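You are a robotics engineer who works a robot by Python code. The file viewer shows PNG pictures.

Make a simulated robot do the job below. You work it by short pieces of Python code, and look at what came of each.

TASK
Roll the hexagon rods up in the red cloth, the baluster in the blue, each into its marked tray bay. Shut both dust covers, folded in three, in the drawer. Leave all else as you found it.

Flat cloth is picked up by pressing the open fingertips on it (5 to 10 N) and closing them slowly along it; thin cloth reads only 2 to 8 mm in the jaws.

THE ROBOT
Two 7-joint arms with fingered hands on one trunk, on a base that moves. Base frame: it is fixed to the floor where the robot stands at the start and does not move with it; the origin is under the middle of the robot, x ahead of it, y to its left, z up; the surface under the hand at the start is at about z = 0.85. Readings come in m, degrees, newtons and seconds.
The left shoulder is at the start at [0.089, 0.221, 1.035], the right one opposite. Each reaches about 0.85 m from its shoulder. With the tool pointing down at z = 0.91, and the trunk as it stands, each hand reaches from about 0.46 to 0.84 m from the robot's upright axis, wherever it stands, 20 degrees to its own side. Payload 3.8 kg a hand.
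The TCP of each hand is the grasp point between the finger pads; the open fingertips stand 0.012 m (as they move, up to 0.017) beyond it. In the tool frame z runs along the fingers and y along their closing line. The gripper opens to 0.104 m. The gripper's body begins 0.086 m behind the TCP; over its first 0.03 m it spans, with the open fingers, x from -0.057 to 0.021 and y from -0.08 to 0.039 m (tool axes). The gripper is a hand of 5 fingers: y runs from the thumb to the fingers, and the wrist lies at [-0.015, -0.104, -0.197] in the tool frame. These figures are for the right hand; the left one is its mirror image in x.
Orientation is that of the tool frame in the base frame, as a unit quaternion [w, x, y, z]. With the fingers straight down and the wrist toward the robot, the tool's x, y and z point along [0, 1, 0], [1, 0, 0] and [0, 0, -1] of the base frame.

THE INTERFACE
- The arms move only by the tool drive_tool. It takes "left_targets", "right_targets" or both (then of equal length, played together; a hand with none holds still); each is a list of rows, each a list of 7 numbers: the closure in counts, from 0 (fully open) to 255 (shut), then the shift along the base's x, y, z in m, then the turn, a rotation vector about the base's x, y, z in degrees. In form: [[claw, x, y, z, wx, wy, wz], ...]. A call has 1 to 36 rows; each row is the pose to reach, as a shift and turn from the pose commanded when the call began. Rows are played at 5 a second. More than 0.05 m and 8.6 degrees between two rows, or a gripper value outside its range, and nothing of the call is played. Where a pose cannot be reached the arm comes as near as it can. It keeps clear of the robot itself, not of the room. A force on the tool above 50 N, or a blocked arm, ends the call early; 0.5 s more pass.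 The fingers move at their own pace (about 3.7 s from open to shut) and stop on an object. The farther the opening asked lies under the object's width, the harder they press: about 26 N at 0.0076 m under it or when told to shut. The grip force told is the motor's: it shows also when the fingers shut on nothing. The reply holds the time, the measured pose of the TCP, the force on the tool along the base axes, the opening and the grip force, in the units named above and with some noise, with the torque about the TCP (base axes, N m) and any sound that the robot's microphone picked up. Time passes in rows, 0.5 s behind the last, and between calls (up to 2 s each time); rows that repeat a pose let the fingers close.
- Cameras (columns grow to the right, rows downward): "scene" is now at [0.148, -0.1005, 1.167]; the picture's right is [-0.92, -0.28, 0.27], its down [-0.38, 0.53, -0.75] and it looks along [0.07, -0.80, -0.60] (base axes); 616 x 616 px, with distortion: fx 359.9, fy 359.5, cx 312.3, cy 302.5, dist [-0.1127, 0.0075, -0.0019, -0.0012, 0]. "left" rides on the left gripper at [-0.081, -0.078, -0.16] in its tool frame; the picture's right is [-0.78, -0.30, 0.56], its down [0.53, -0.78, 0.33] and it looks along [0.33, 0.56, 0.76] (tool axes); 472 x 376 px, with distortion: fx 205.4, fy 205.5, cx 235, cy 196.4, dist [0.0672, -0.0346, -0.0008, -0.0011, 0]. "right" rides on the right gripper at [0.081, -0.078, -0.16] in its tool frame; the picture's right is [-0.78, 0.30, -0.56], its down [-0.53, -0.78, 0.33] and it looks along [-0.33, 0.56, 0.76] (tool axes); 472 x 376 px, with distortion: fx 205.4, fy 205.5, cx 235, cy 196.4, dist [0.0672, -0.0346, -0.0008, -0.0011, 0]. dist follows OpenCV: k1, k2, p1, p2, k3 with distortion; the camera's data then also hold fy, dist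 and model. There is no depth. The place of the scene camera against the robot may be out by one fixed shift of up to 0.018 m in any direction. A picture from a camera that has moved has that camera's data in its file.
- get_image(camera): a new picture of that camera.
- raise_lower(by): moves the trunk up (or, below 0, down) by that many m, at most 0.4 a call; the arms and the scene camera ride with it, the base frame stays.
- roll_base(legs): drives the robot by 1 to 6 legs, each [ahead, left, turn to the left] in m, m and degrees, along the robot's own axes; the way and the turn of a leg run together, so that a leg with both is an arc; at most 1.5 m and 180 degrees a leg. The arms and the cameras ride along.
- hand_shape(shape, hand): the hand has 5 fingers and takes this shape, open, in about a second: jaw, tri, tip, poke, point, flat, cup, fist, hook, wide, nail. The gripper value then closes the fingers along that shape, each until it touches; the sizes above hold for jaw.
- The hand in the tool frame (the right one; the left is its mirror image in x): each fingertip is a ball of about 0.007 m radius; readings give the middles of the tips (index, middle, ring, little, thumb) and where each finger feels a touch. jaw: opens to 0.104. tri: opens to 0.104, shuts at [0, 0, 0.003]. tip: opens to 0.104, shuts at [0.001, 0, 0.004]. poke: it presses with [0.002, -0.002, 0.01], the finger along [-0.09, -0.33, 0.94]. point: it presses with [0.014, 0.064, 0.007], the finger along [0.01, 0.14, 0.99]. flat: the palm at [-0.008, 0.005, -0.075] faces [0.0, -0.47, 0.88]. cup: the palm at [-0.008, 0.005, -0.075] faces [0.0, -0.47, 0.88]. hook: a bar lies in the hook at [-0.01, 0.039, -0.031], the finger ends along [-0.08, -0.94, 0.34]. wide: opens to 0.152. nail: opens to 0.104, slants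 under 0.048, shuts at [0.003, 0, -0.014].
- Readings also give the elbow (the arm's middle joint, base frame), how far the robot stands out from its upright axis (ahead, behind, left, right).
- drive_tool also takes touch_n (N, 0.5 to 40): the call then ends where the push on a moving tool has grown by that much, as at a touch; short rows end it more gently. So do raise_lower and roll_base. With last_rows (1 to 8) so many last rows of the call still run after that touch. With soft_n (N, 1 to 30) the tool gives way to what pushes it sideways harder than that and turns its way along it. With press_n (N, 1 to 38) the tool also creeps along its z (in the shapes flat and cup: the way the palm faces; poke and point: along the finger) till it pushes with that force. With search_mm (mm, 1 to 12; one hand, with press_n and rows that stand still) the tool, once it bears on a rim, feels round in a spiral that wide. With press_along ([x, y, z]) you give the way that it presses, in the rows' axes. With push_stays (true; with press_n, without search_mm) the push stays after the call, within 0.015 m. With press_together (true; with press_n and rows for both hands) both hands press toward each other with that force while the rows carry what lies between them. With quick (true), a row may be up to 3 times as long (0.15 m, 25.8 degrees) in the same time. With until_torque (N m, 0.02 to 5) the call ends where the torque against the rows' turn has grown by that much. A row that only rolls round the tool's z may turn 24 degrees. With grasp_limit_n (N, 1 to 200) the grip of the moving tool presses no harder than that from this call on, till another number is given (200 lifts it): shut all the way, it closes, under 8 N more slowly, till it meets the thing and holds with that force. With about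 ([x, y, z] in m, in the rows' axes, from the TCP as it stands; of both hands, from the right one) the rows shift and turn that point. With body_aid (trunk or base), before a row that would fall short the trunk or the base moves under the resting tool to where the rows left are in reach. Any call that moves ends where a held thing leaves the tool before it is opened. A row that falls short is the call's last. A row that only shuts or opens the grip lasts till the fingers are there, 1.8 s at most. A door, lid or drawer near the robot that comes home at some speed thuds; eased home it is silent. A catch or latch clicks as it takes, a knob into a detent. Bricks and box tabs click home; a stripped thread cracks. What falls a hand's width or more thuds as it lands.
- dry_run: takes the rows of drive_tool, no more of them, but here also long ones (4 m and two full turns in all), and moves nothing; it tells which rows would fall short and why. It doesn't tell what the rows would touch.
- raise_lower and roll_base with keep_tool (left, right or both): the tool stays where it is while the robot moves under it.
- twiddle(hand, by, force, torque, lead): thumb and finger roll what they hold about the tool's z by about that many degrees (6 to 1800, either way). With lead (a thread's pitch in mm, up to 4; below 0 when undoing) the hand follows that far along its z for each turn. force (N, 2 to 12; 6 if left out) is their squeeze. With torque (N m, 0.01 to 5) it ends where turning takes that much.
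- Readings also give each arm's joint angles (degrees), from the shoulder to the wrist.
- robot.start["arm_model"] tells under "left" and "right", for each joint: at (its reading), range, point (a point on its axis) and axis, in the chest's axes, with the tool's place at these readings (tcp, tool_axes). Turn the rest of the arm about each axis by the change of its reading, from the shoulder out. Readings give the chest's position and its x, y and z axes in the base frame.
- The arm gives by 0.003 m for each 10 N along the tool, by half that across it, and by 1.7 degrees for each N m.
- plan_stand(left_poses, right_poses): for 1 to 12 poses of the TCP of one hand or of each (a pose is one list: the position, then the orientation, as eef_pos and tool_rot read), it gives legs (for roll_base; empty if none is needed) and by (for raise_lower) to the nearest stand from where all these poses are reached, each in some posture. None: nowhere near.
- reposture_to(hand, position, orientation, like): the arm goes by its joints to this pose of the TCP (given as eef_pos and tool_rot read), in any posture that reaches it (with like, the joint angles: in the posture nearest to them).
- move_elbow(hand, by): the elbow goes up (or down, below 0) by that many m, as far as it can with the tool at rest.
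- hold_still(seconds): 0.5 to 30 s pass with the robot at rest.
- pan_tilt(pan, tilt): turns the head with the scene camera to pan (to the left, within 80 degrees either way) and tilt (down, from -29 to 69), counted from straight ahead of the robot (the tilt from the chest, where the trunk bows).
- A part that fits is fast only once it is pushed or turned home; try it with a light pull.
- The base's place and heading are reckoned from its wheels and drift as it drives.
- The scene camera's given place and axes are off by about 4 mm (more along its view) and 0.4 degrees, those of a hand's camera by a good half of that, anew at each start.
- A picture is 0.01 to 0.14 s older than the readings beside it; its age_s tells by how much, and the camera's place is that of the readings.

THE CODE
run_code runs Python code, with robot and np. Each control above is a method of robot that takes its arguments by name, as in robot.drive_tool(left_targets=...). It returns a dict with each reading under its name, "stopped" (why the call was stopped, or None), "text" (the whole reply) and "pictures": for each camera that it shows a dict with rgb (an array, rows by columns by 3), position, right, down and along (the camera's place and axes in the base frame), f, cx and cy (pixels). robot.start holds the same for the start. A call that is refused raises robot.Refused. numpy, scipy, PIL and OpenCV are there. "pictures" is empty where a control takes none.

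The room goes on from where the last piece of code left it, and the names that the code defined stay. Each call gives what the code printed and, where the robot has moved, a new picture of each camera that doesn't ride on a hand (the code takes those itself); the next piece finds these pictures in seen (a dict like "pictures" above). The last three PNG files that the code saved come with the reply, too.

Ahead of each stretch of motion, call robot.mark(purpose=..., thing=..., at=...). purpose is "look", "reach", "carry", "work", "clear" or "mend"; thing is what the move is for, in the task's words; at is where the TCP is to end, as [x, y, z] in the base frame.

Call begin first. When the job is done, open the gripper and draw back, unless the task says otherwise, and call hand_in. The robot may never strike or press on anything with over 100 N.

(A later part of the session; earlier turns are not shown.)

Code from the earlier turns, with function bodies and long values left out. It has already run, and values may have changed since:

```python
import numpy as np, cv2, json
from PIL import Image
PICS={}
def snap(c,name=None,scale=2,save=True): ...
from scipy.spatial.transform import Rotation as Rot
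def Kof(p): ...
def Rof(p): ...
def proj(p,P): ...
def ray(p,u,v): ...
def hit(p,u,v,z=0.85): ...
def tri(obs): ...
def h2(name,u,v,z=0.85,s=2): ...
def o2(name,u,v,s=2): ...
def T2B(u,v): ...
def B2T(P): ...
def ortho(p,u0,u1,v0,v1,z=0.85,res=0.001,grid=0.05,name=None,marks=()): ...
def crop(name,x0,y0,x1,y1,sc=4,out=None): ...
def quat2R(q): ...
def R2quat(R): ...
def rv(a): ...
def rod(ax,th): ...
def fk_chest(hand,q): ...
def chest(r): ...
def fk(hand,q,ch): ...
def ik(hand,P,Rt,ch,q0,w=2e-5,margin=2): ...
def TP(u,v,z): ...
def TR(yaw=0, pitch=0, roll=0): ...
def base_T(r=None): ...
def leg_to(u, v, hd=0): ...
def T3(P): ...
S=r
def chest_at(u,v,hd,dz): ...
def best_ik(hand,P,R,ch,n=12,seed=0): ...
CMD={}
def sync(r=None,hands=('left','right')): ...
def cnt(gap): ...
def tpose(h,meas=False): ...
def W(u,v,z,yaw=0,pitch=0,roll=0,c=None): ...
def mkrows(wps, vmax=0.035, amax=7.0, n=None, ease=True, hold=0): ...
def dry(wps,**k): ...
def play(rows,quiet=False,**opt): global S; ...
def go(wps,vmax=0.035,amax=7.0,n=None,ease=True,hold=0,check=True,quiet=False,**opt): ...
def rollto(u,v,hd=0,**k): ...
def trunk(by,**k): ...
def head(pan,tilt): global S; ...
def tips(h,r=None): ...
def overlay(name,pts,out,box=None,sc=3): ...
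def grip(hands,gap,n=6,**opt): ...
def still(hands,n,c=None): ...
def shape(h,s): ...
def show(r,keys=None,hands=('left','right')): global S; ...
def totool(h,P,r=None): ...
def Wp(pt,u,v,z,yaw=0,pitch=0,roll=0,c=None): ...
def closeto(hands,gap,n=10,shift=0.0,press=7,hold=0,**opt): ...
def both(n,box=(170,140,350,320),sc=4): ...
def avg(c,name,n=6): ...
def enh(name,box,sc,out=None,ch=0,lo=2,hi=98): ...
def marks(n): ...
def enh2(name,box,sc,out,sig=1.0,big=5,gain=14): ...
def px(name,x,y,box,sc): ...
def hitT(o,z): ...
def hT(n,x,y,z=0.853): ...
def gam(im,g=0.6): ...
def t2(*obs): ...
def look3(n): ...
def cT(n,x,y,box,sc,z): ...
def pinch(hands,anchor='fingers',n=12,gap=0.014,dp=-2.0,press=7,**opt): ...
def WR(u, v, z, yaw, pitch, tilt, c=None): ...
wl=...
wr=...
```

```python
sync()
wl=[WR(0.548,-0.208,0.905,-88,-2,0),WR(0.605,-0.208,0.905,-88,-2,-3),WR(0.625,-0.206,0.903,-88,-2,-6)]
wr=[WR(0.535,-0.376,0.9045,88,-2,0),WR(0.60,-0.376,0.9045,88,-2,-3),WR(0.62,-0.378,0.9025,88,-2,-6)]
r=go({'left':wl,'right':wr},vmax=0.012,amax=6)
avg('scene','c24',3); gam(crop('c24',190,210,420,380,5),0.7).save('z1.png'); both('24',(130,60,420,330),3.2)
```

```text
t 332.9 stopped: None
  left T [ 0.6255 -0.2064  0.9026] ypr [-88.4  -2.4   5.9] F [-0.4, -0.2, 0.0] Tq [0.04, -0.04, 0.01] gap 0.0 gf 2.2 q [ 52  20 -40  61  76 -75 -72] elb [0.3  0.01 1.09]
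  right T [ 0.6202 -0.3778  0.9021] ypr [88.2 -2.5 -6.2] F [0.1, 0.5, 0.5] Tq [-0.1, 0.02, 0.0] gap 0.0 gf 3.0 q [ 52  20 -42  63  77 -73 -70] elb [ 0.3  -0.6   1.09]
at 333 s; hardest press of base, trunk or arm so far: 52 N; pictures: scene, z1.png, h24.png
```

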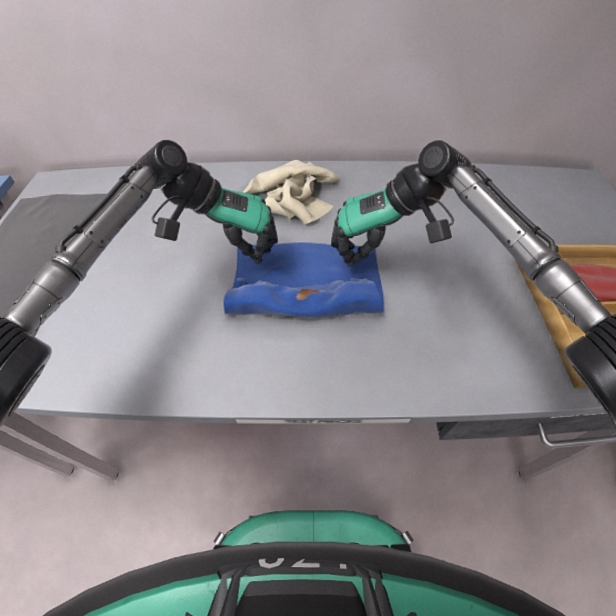

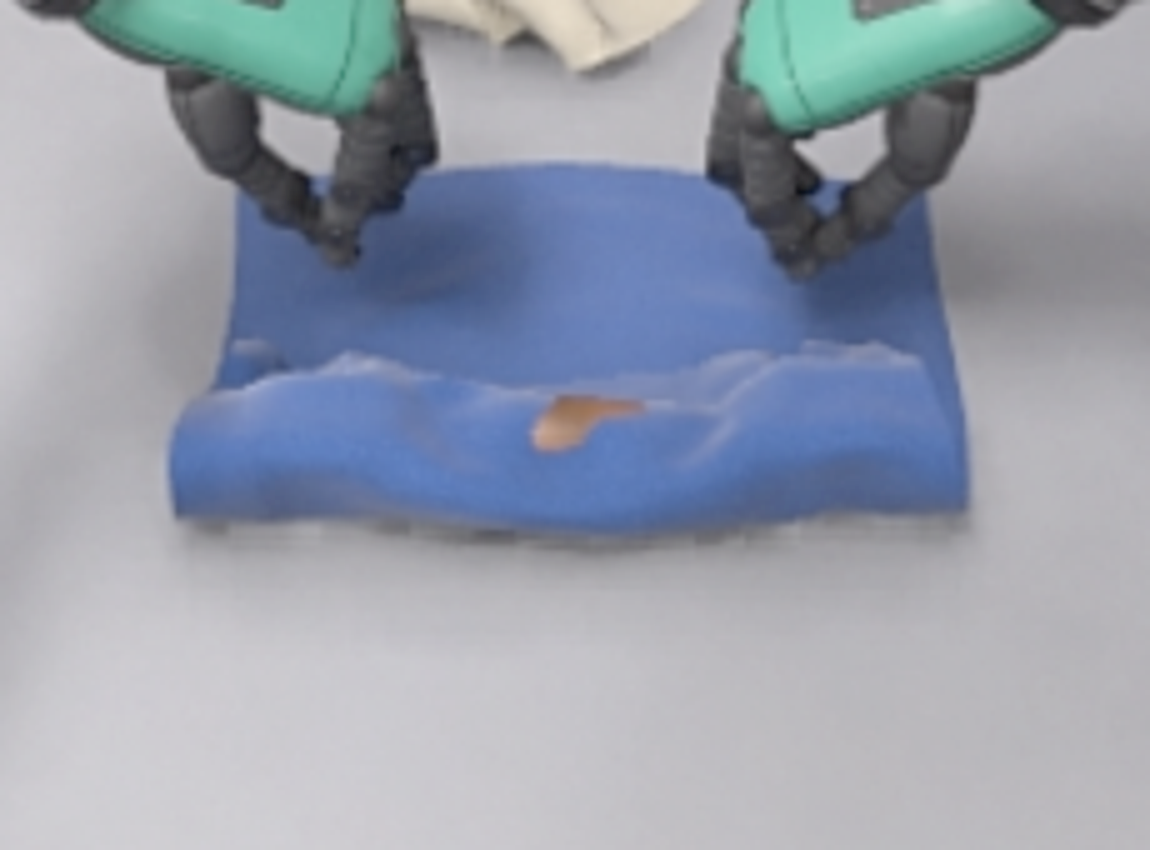

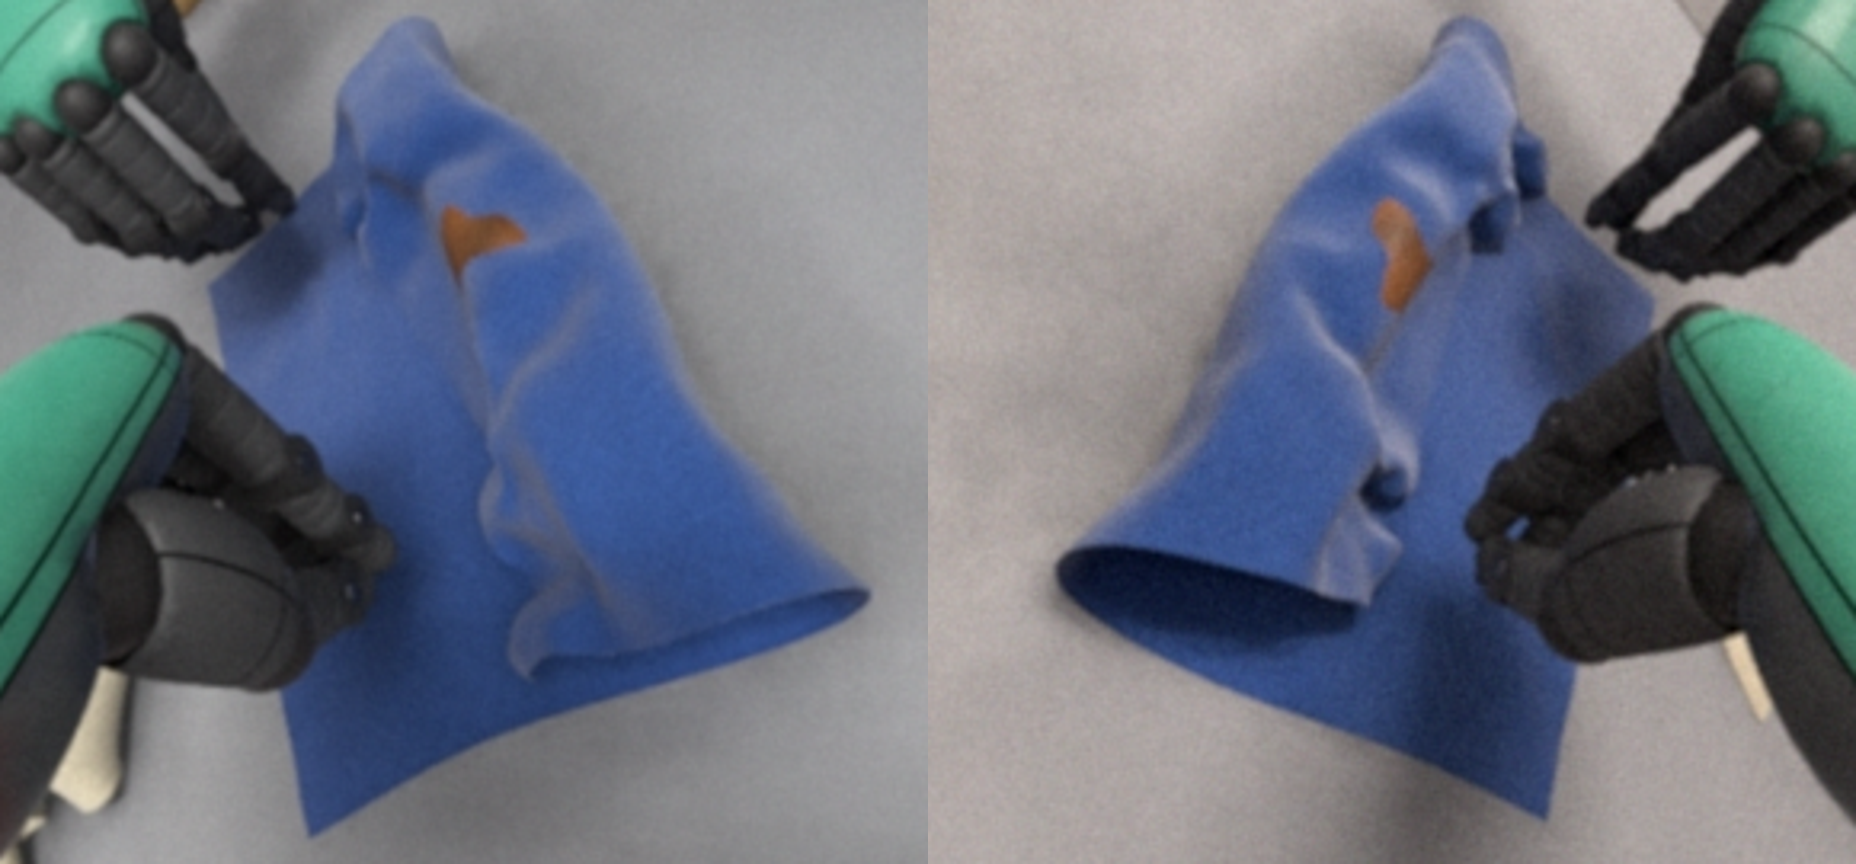

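```python
def t3(*obs):
    X,e=tri([(PICS[n],b[0]+(x+.5)/sc-.5,b[1]+(y+.5)/sc-.5) for n,x,y,b,sc in obs]); return np.round(T3(X),4),np.round(e,4)
bl=(130,60); br=(52,60); bs=(190,210)
print('patch L end',t3(('c24',535,440,bs,5),('l24',524,236,bl,3.2),('r24',1385-928,203,br,3.2)))
print('patch L end (s,r)',t3(('c24',540,445,bs,5),('r24',1385-928,203,br,3.2)))
print('patch R end',t3(('c24',645,407,bs,5),('l24',447,208,bl,3.2),('r24',1395-928,310,br,3.2)))
print('corners R',[cT('r24',x-928,y,br,3.2,0.854) for x,y in [(1548,820),(1655,300)]],'L',[cT('l24',x,y,bl,3.2,0.854) for x,y in [(310,837),(210,290)]])
ortho(PICS['c24'],0.45,0.76,-0.47,-0.10,z=0.889,res=0.0004,name='o1')
ortho(PICS['r24'],0.45,0.76,-0.47,-0.10,z=0.889,res=0.0004,name='o2')
ortho(PICS['l24'],0.45,0.76,-0.47,-0.10,z=0.889,res=0.0004,name='o3')
ch=chest(S); q=S['right_joint angles']
for u,z,pi in [(0.56,0.88,0),(0.56,0.875,-25),(0.585,0.88,35),(0.63,0.88,35),(0.67,0.88,35)]:
    q,e=ik('right',TP(u,-0.29,z),TR(0,pi),ch,q); print(u,pi,round(e,4),q.round(0))
```

```text
patch L end (array([ 0.5401, -0.2751,  0.8883]), array([0.003 , 0.0025, 0.0026]))
patch L end (s,r) (array([ 0.5418, -0.2736,  0.8839]), array([0.0002, 0.0002]))
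patch R end (array([ 0.5574, -0.3116,  0.8868]), array([0.002 , 0.0031, 0.0038]))
corners R [array([ 0.7   , -0.4258,  0.854 ]), array([ 0.7046, -0.1477,  0.854 ])] L [array([ 0.7055, -0.152 ,  0.854 ]), array([ 0.6997, -0.4339,  0.854 ])]
0.56 0 0.0 [ 26.   2. -39.  92.  -7. -80.  40.]
0.56 -25 0.0 [ 16.  10. -48.  99. -33. -61.  59.]
0.585 35 0.0 [ 54. -14. -22.  42.   8. -93.  25.]
0.63 35 0.0118 [ 71. -18. -16.  11.   8. -77.  21.]
0.67 35 0.0365 [ 72. -17. -17.  11.   9. -72.  21.]
at 333 s; hardest press of base, trunk or arm so far: 52 N; pictures: o1.png, o2.png, o3.png
```

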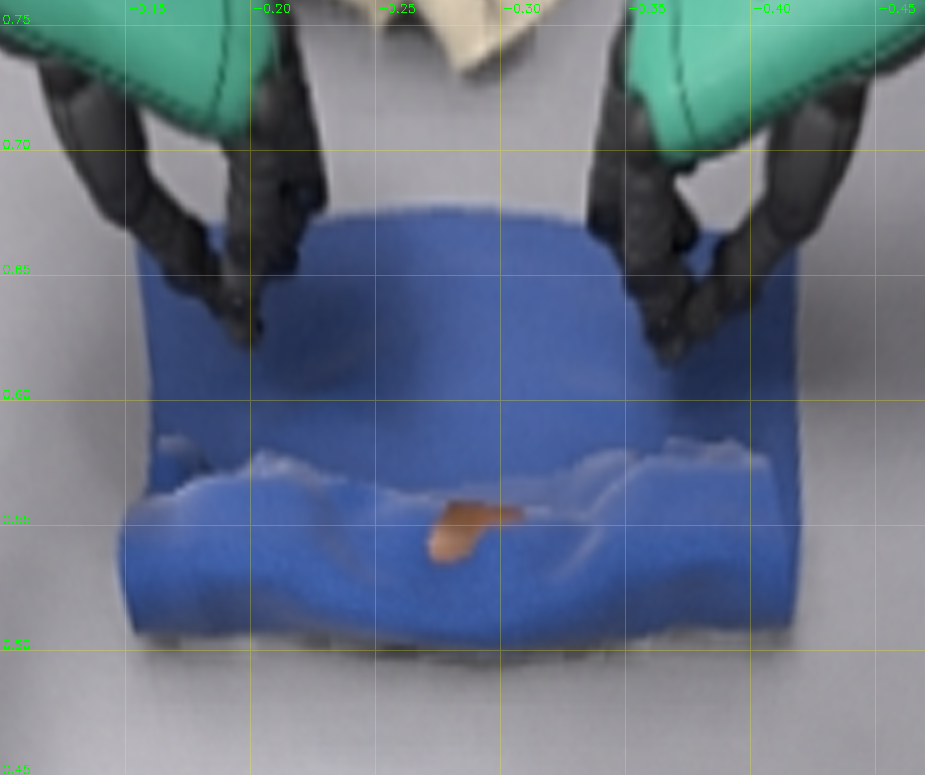

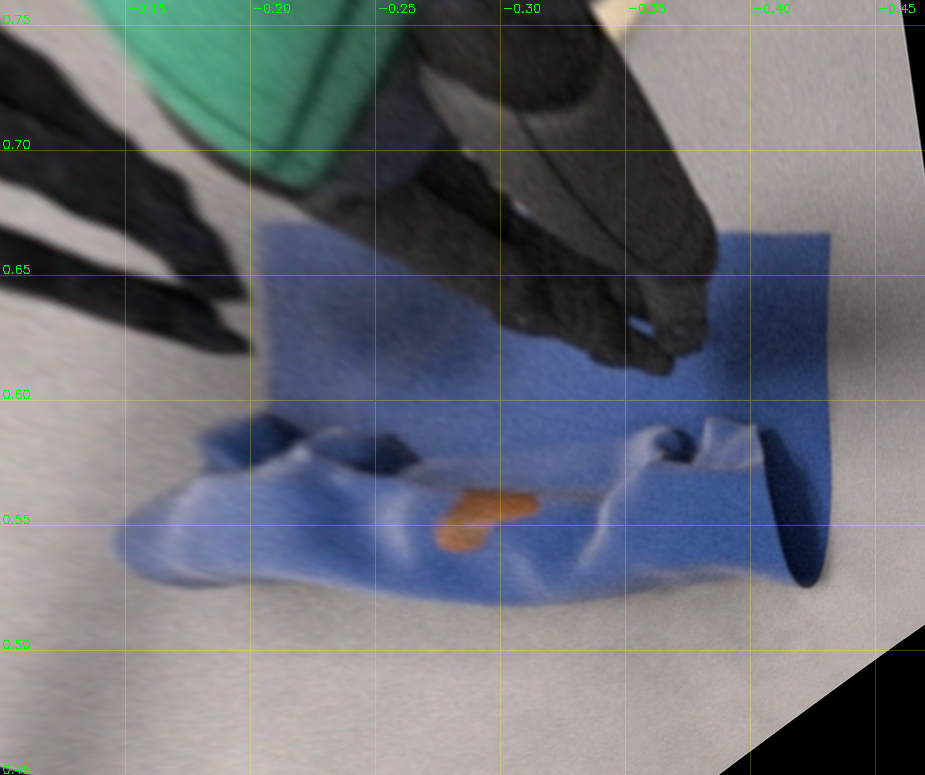

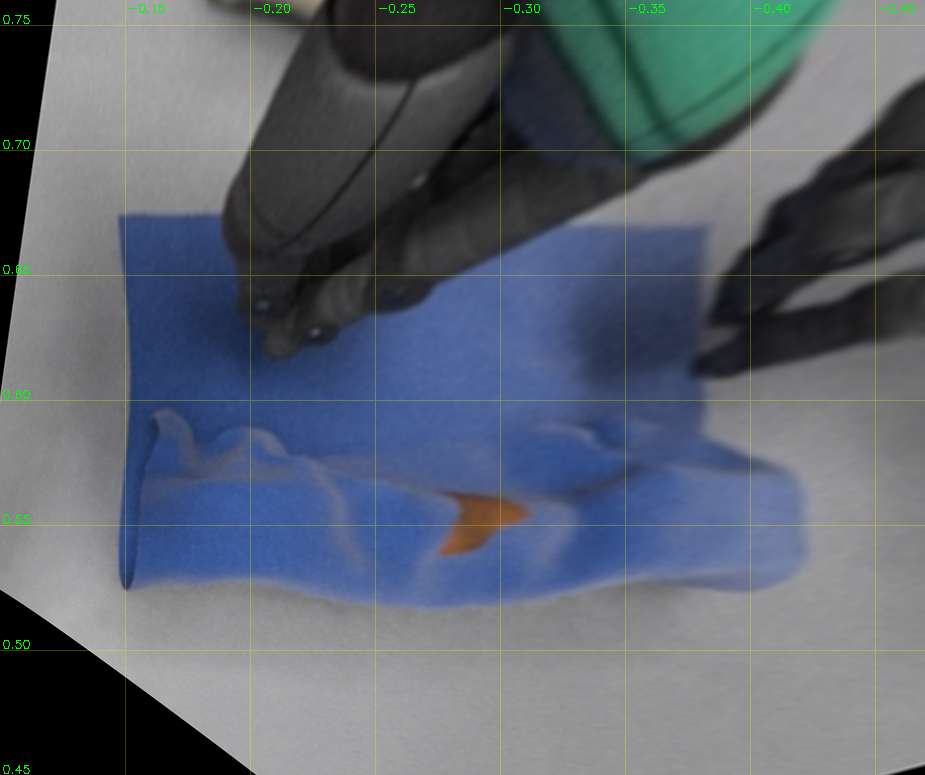

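```python
robot.mark(purpose='reach',thing='baluster in the blue cloth',at=TP(0.553,-0.29,0.875).tolist())
wl=[W(0.61,-0.17,0.94,-75,-2),W(0.56,-0.07,0.98,-40,-2,c=cnt(0.03)),W(0.53,-0.01,1.0,-15,-2,c=cnt(0.055)),W(0.525,0.0,1.0,-10,-2)]
wr=[W(0.605,-0.365,0.93,70,-4,c=cnt(0.015)),W(0.565,-0.315,0.935,25,-15,c=cnt(0.05)),W(0.551,-0.29,0.915,0,-22,c=cnt(0.072)),W(0.551,-0.29,0.884,0,-22)]
r=go({'left':wl,'right':wr},vmax=0.025)
avg('scene','c25',3); gam(crop('c25',190,210,420,380,5),0.7).save('z1.png'); avg('right','r25',3); gam(crop('r25',60,80,340,330,4),0.7).save('z2.png')
```

```text
t 337.4 stopped: None
  left T [0.5253 0.0001 0.9999] ypr [-9.9 -2.4 -0.1] F [-0.6, -0.2, 0.0] Tq [0.04, -0.08, 0.03] gap 0.054 gf 0.0 q [ 13  64 -11 119  52 -66  24] elb [0.13 0.18 1.13]
  right T [ 0.551  -0.289   0.8838] ypr [ -0.2 -22.3  -0.2] F [0.5, 0.7, 0.0] Tq [-0.08, 0.04, -0.09] gap 0.0725 gf 0.0 q [ 18  12 -50 101 -28 -66  58] elb [ 0.17 -0.56  0.98]
at 337 s; hardest press of base, trunk or arm so far: 52 N; pictures: scene, z1.png, z2.png
```

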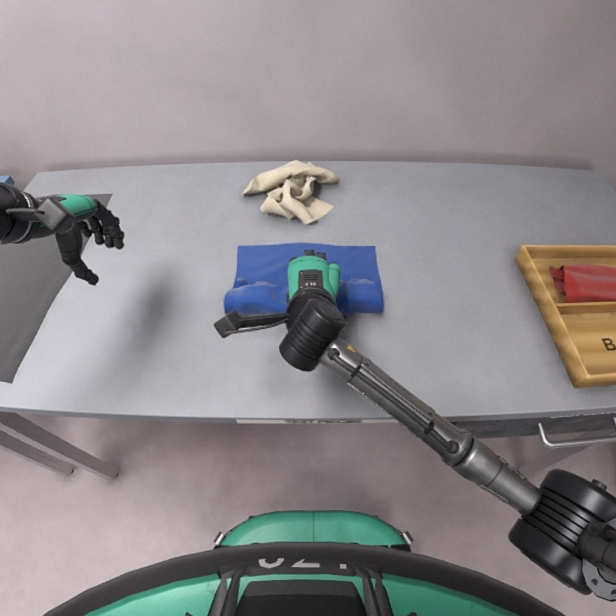

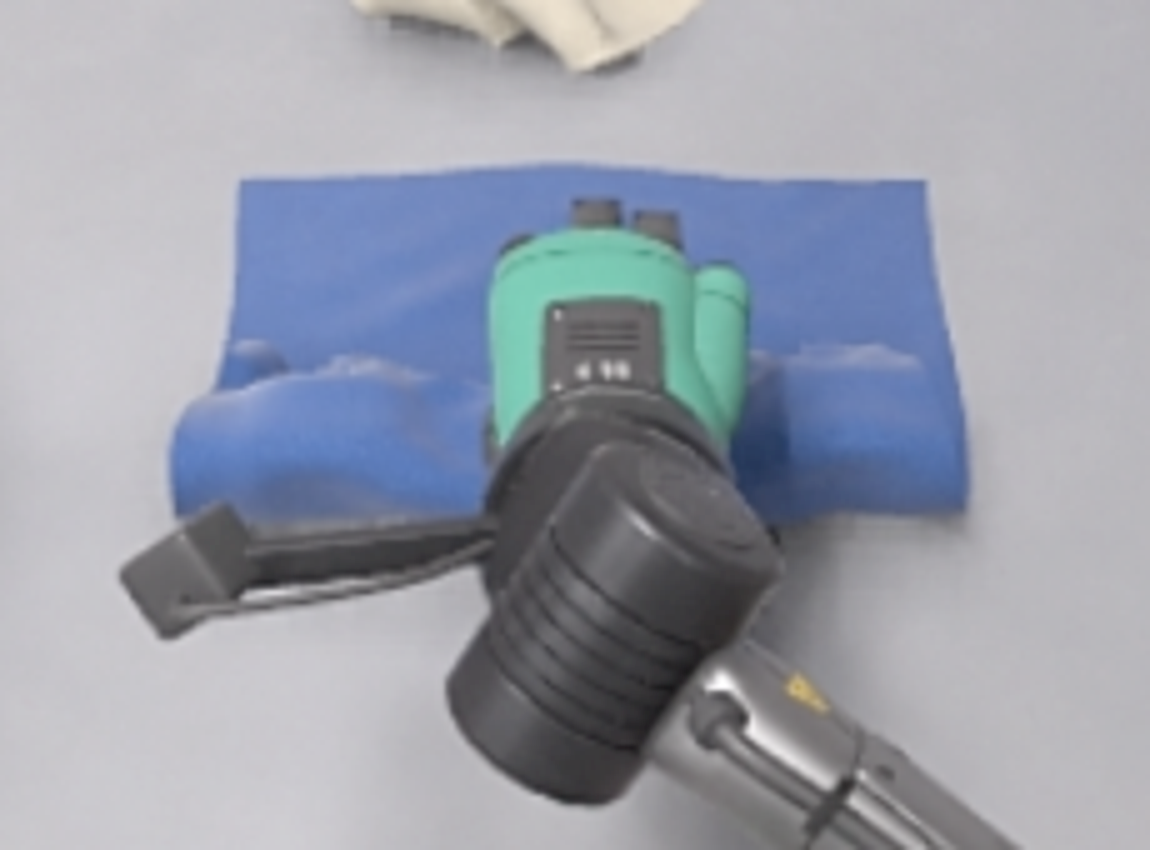

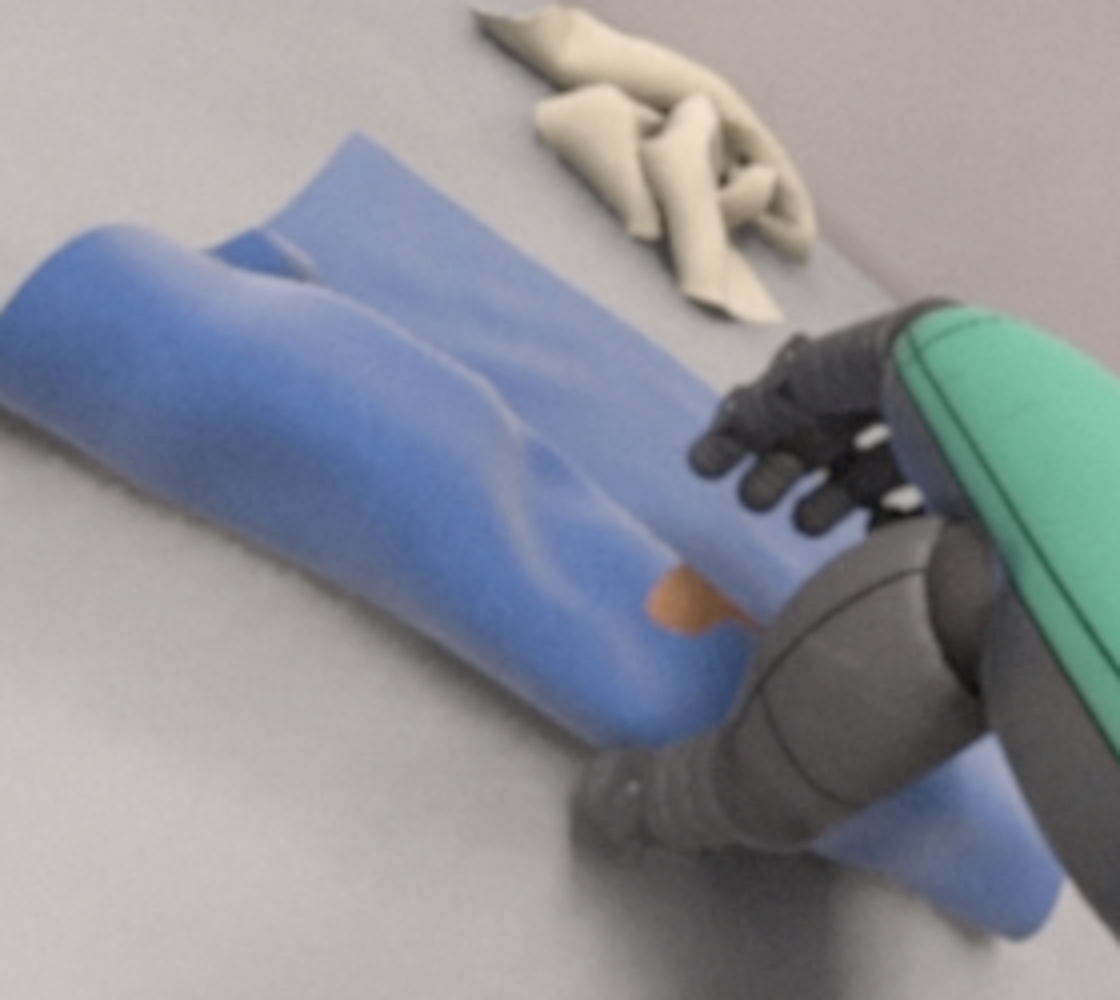

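```python
def close_down(h,dz,du=0,n=9,lim=12):
    f=np.clip(np.arange(1,n+1)/(n-1),0,1); d=TP(du,0,dz)-TP(0,0,0)
    return play({h:np.column_stack([np.full(n,255),np.outer(f,d),np.zeros((n,3))])},grasp_limit_n=lim)
r=close_down('right',-0.0085,0.002,n=10)
print(r['right_fingertips'])
avg('right','r26',3); gam(crop('r26',60,80,340,330,4),0.7).save('z2.png')
```

```text
t 341.8 stopped: None
  right T [ 0.5519 -0.2888  0.8858] ypr [ -0.1 -22.8   0.1] F [-3.7, 0.3, 17.1] Tq [-0.07, 0.12, -0.08] gap 0.0188 gf 4.9 q [ 18  12 -50 101 -28 -66  58] elb [ 0.17 -0.56  0.98]
  > right_touch: [[0.0068, 0.0087, 0.0075], [-0.0111, 0.0064, 0.0083], [-0.0248, 0.0037, 0.0068], -, [0.0005, -0.0171, 0.0061]]
[[0.0067, 0.0135, 0.0058], [-0.0114, 0.012, 0.0044], [-0.0268, 0.0065, 0.0004], [-0.0427, 0.0426, -0.0124], [-0.0013, -0.0223, 0.0031]]
at 342 s; hardest press of base, trunk or arm so far: 52 N; pictures: scene, z2.png
```

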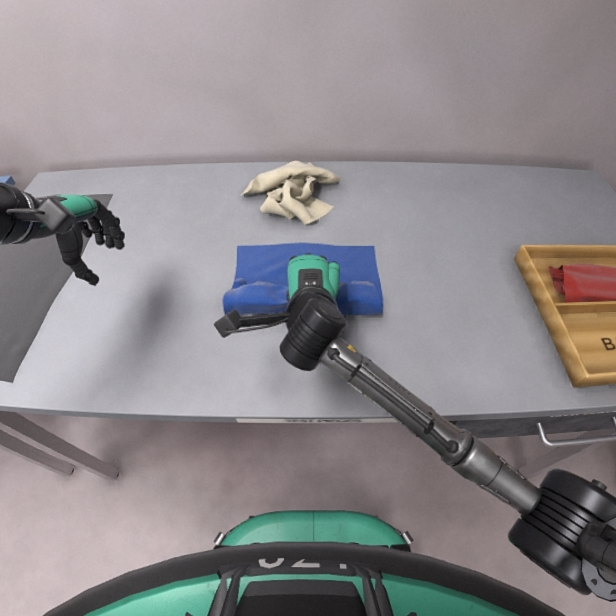

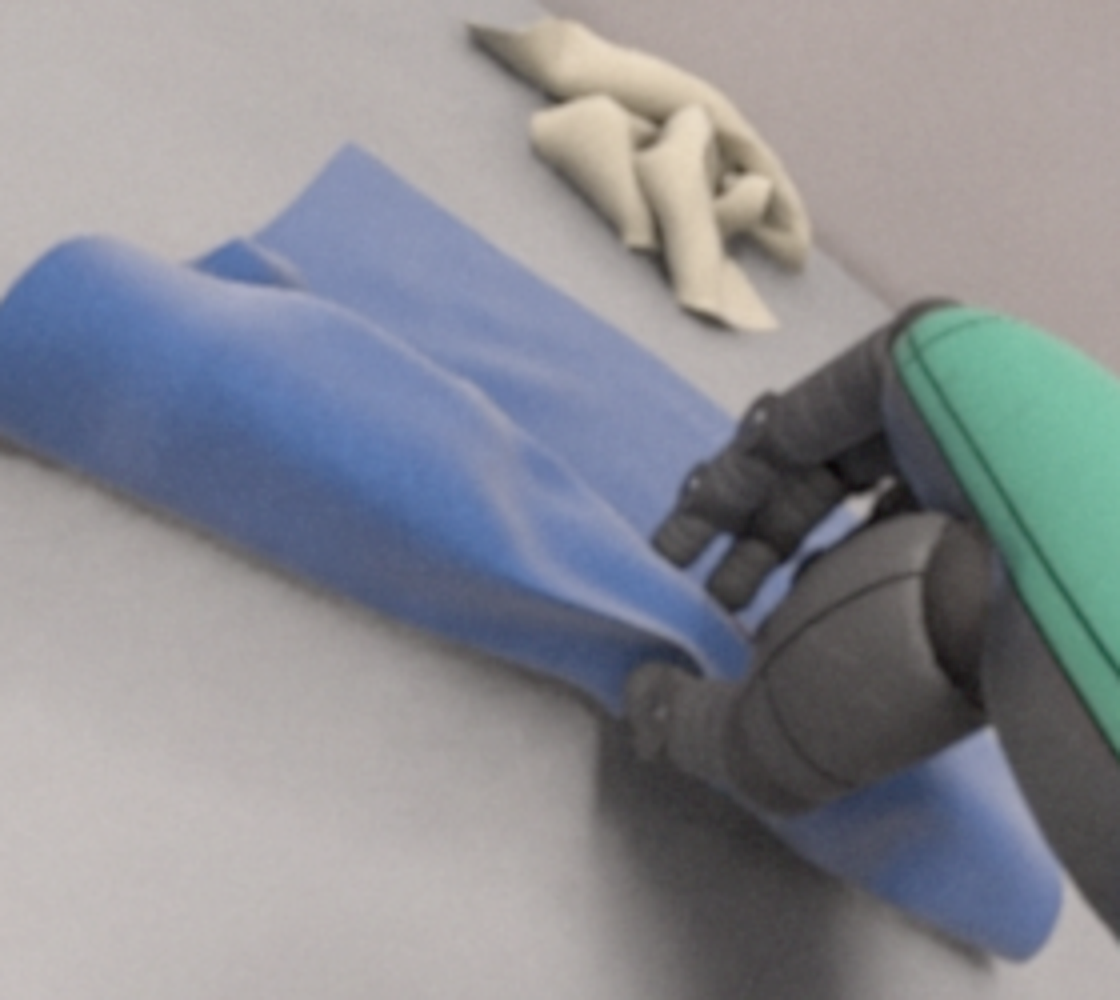

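```python
sync(hands=['right'])
r=go({'right':[W(0.5525,-0.289,0.886,0,-22,c=cnt(0.038))]},n=1,quiet=True)
r=go({'right':[W(0.5525,-0.289,0.8765,0,-22,c=cnt(0.038))]},n=3)
print(r['right_fingertips'])
```

```text
t 345.4 stopped: None
  right T [ 0.5531 -0.2886  0.8762] ypr [  0.1 -21.9   0.1] F [0.3, 0.7, 0.3] Tq [-0.07, 0.07, -0.09] gap 0.0389 gf 0.0 q [ 18  11 -50 100 -28 -65  58] elb [ 0.17 -0.55  0.98]
[[0.006, 0.0257, 0.0036], [-0.0106, 0.0262, 0.0049], [-0.0288, 0.0263, -0.0006], [-0.0432, 0.0288, -0.0118], [0.0001, -0.0264, 0.0024]]
at 345 s; hardest press of base, trunk or arm so far: 52 N; pictures: scene
```

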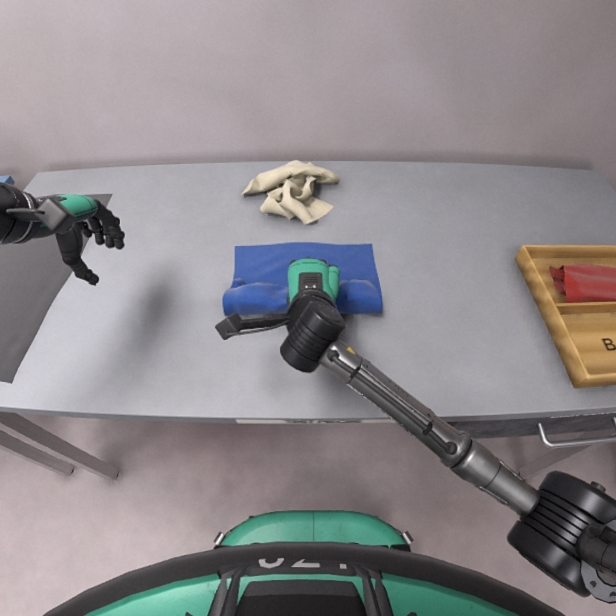

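```python
r=go({'right':[W(0.5525,-0.289,0.8748,0,-22)]},n=1,quiet=True)
r=play(still('right',3,255),grasp_limit_n=12)
print(r['right_fingertips'])
avg('right','r27',3); gam(crop('r27',60,80,340,330,4),0.7).save('z2.png')
```

```text
t 347.6 stopped: None
  right T [ 0.5532 -0.2887  0.8755] ypr [  0.1 -22.   -0. ] F [0.9, 0.2, 3.3] Tq [-0.14, 0.12, 0.0] gap 0.0238 gf 12.3 q [ 18  11 -50 100 -28 -65  58] elb [ 0.17 -0.55  0.98]
  > right_mean force: [0.63, 0.31, 1.52]
  > right_touch: [[0.0058, 0.0128, 0.0052], [-0.01, 0.0108, 0.0038], [-0.0268, 0.0098, 0.0022], -, [0.0011, -0.0181, 0.0035]]
[[0.0059, 0.019, 0.0044], [-0.0109, 0.0169, 0.0043], [-0.0268, 0.0145, 0.001], [-0.0425, 0.0139, -0.0116], [-0.0005, -0.024, 0.0029]]
at 348 s; hardest press of base, trunk or arm so far: 52 N; pictures: scene, z2.png
```

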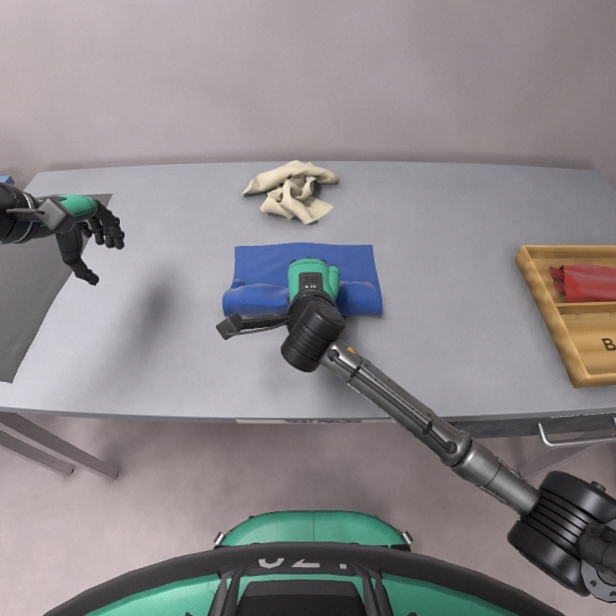

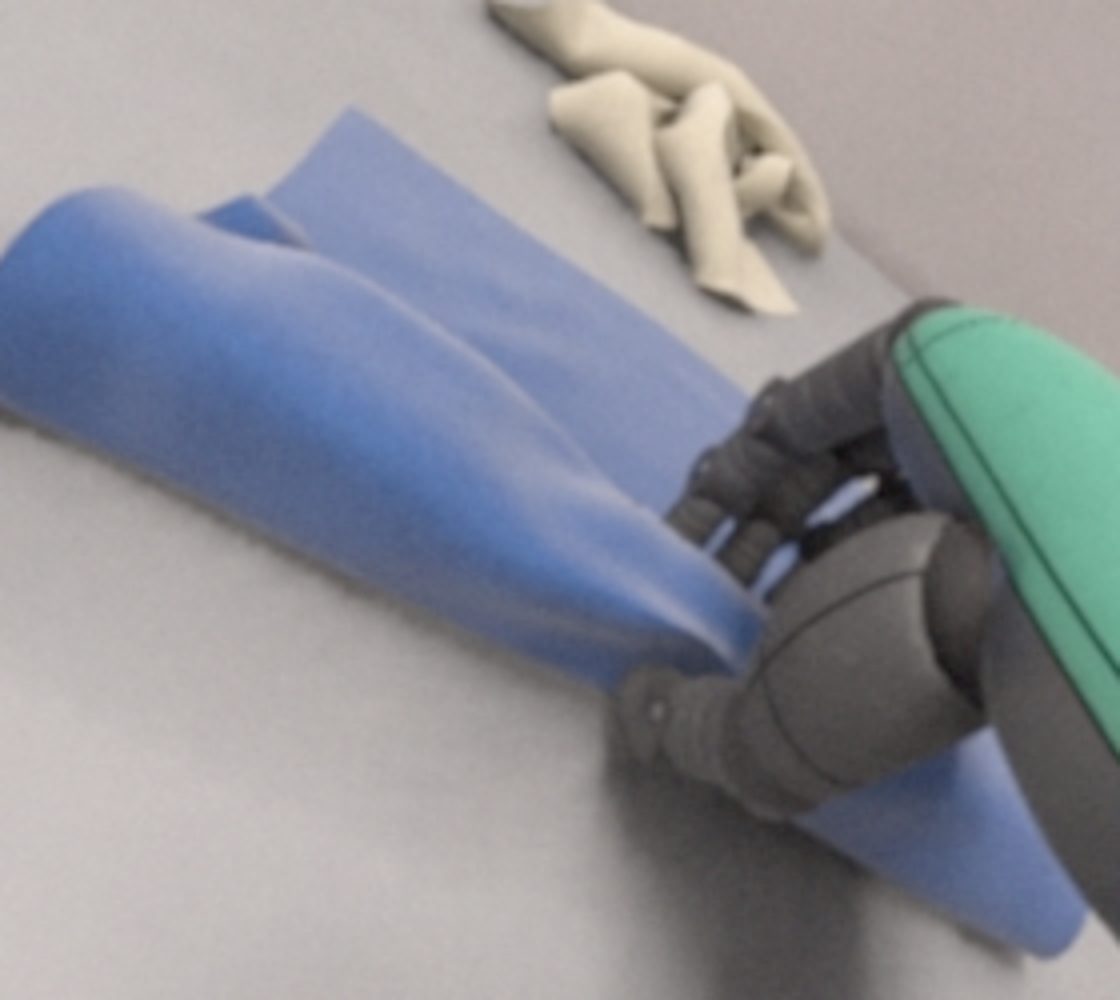

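```python
def rollpath(h,pt,th_end,p0,yaw=0,fwd=1.0,extra=0.0008,steps=6):
    P,R=CMD[h]; A=T3(P+R@np.array(pt)); w=[]
    for th in np.linspace(0,th_end,steps+1)[1:]:
        a=np.radians(45+th)
        du=fwd*(0.0175-0.0247*np.cos(a)); dz=0.0247*np.sin(a)-0.0175+extra*min(1,th/10)
        w.append(Wp(pt,A[0]+du,A[1],A[2]+dz,yaw,p0+th))
    return w
robot.mark(purpose='work',thing='baluster in the blue cloth',at=TP(0.577,-0.289,0.882).tolist())
r=go({'right':rollpath('right',(0,-0.003,0.005),60,-22,extra=0.002)},amax=6)
avg('scene','c28',3); gam(crop('c28',190,210,420,380,5),0.7).save('z1.png'); avg('right','r28',3); gam(crop('r28',60,80,340,330,4),0.7).save('z2.png')
```

```text
t 350.7 stopped: None
  right T [ 0.5807 -0.2885  0.8798] ypr [ 0.3 38.2  0.2] F [1.9, -0.1, 1.1] Tq [-0.04, 0.21, 0.02] gap 0.0202 gf 12.0 q [ 62  -8 -44  36  34 -90  31] elb [ 0.33 -0.46  1.13]
  > right_touch: [[0.0068, 0.013, 0.0051], [-0.01, 0.0102, 0.0054], [-0.0254, 0.0071, 0.0033], -, [0.0007, -0.0176, 0.0041]]
at 351 s; hardest press of base, trunk or arm so far: 52 N; pictures: scene, z1.png, z2.png
```

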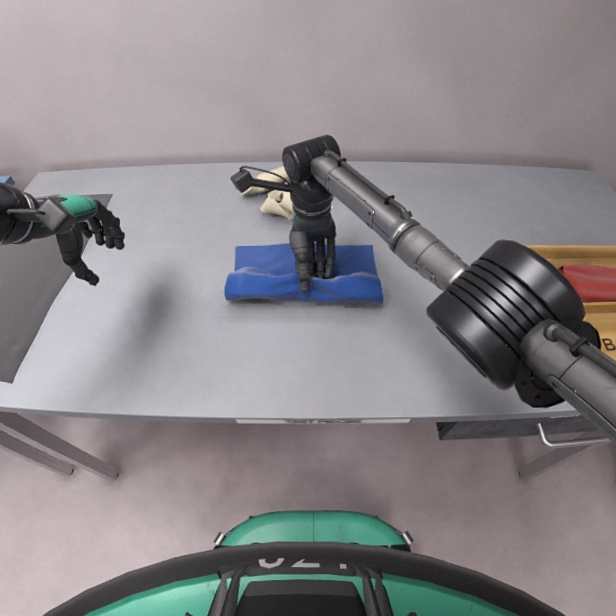

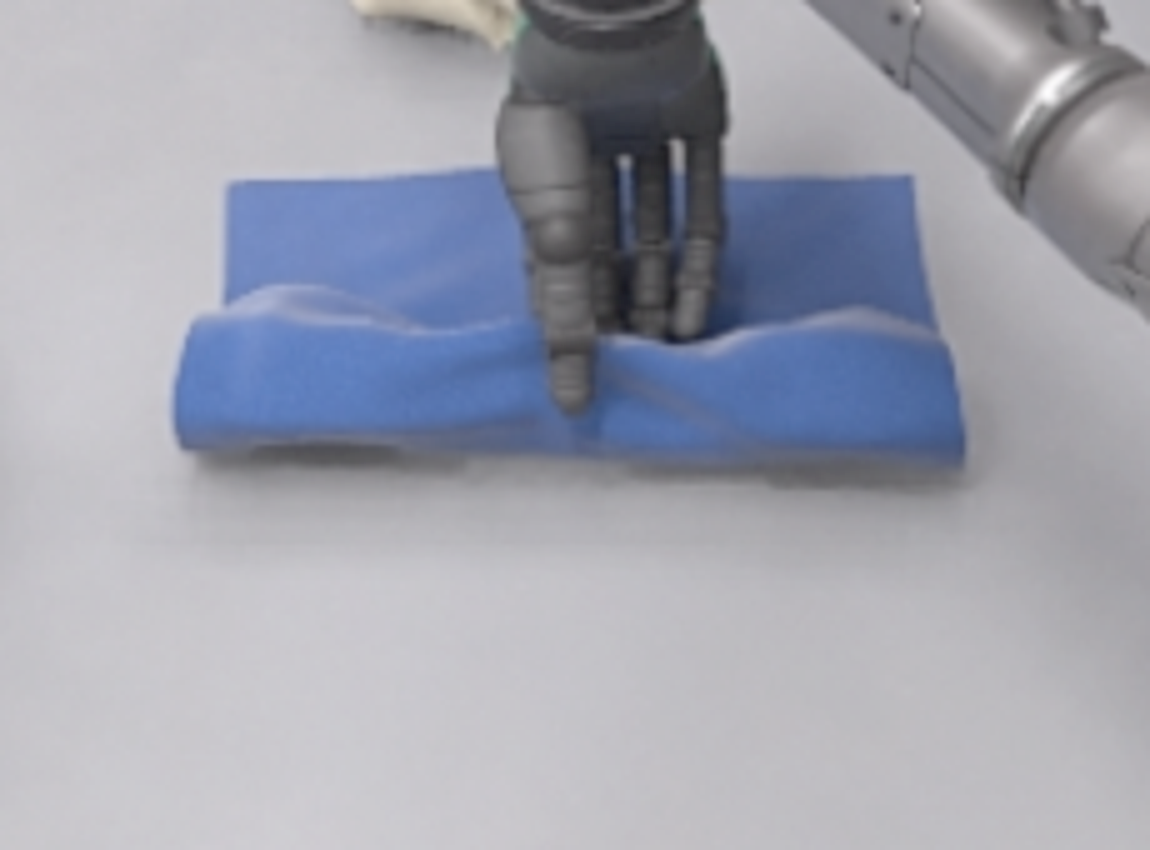

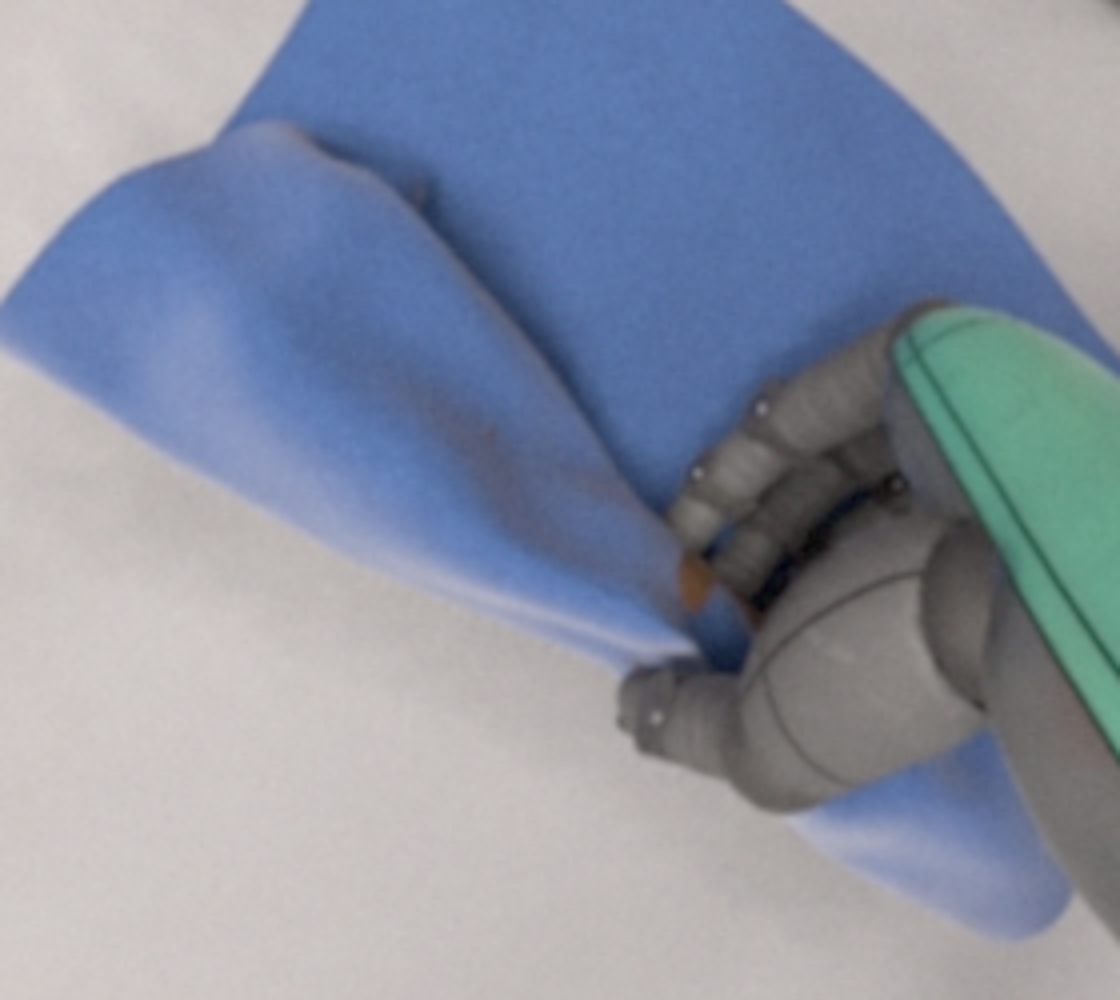

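```python
def regrip(h,u_axis,v,p_from,p_to=-22,gap=0.052,zt=0.8752):
    P0,R0=CMD[h]; T0=T3(P0); rows=[]
    seq=[(T0[0]+0.002,T0[2]+0.001,p_from,0.030),(T0[0]+0.005,T0[2]+0.0025,p_from,0.036),(T0[0]+0.008,T0[2]+0.0035,p_from-2,0.042)]
    n=int(np.ceil((p_from-2-p_to)/7.5))
    for i in range(1,n+1):
        f=i/n; pt=p_from-2+(p_to-p_from+2)*f
        seq.append((T0[0]+0.008+(u_axis+0.001-T0[0]-0.008)*f,T0[2]+0.0035+(0.8795-T0[2]-0.0035)*min(1,f*1.5),pt,min(gap,0.042+0.0056*i)))
    seq+= [(u_axis+0.001,0.8775,p_to,0.046),(u_axis+0.001,zt+0.0008,p_to,0.040)]
    for u,z,p,g in seq:
        rows.append([cnt(g),*(TP(u,v,z)-P0),*Rot.from_matrix(TR(0,p)@R0.T).as_rotvec(degrees=True)])
    return np.array(rows)
print(T3(CMD['right'][0]+CMD['right'][1]@np.array([0,-0.003,0.005])))
rows=regrip('right',0.587,-0.289,38)
print(robot.dry_run(right_targets=rows.tolist())['text'][:80])
r=play({'right':rows})
avg('scene','c29',3); gam(crop('c29',190,210,420,380,5),0.7).save('z1.png'); avg('right','r29',3); gam(crop('r29',60,80,340,330,4),0.7).save('z2.png')
```

```text
[ 0.5755 -0.289   0.8774]
every row is in reach
right fingertips at the last pose, as now bent (base frame
t 354.4 stopped: None
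  right T [ 0.5886 -0.2889  0.876 ] ypr [ -0.2 -22.1   0.2] F [0.4, 1.1, 0.2] Tq [-0.1, 0.08, -0.12] gap 0.0406 gf 0.0 q [ 43  20 -73  93 -13 -69  79] elb [ 0.27 -0.6   1.05]
at 355 s; hardest press of base, trunk or arm so far: 52 N; pictures: scene, z1.png, z2.png
```

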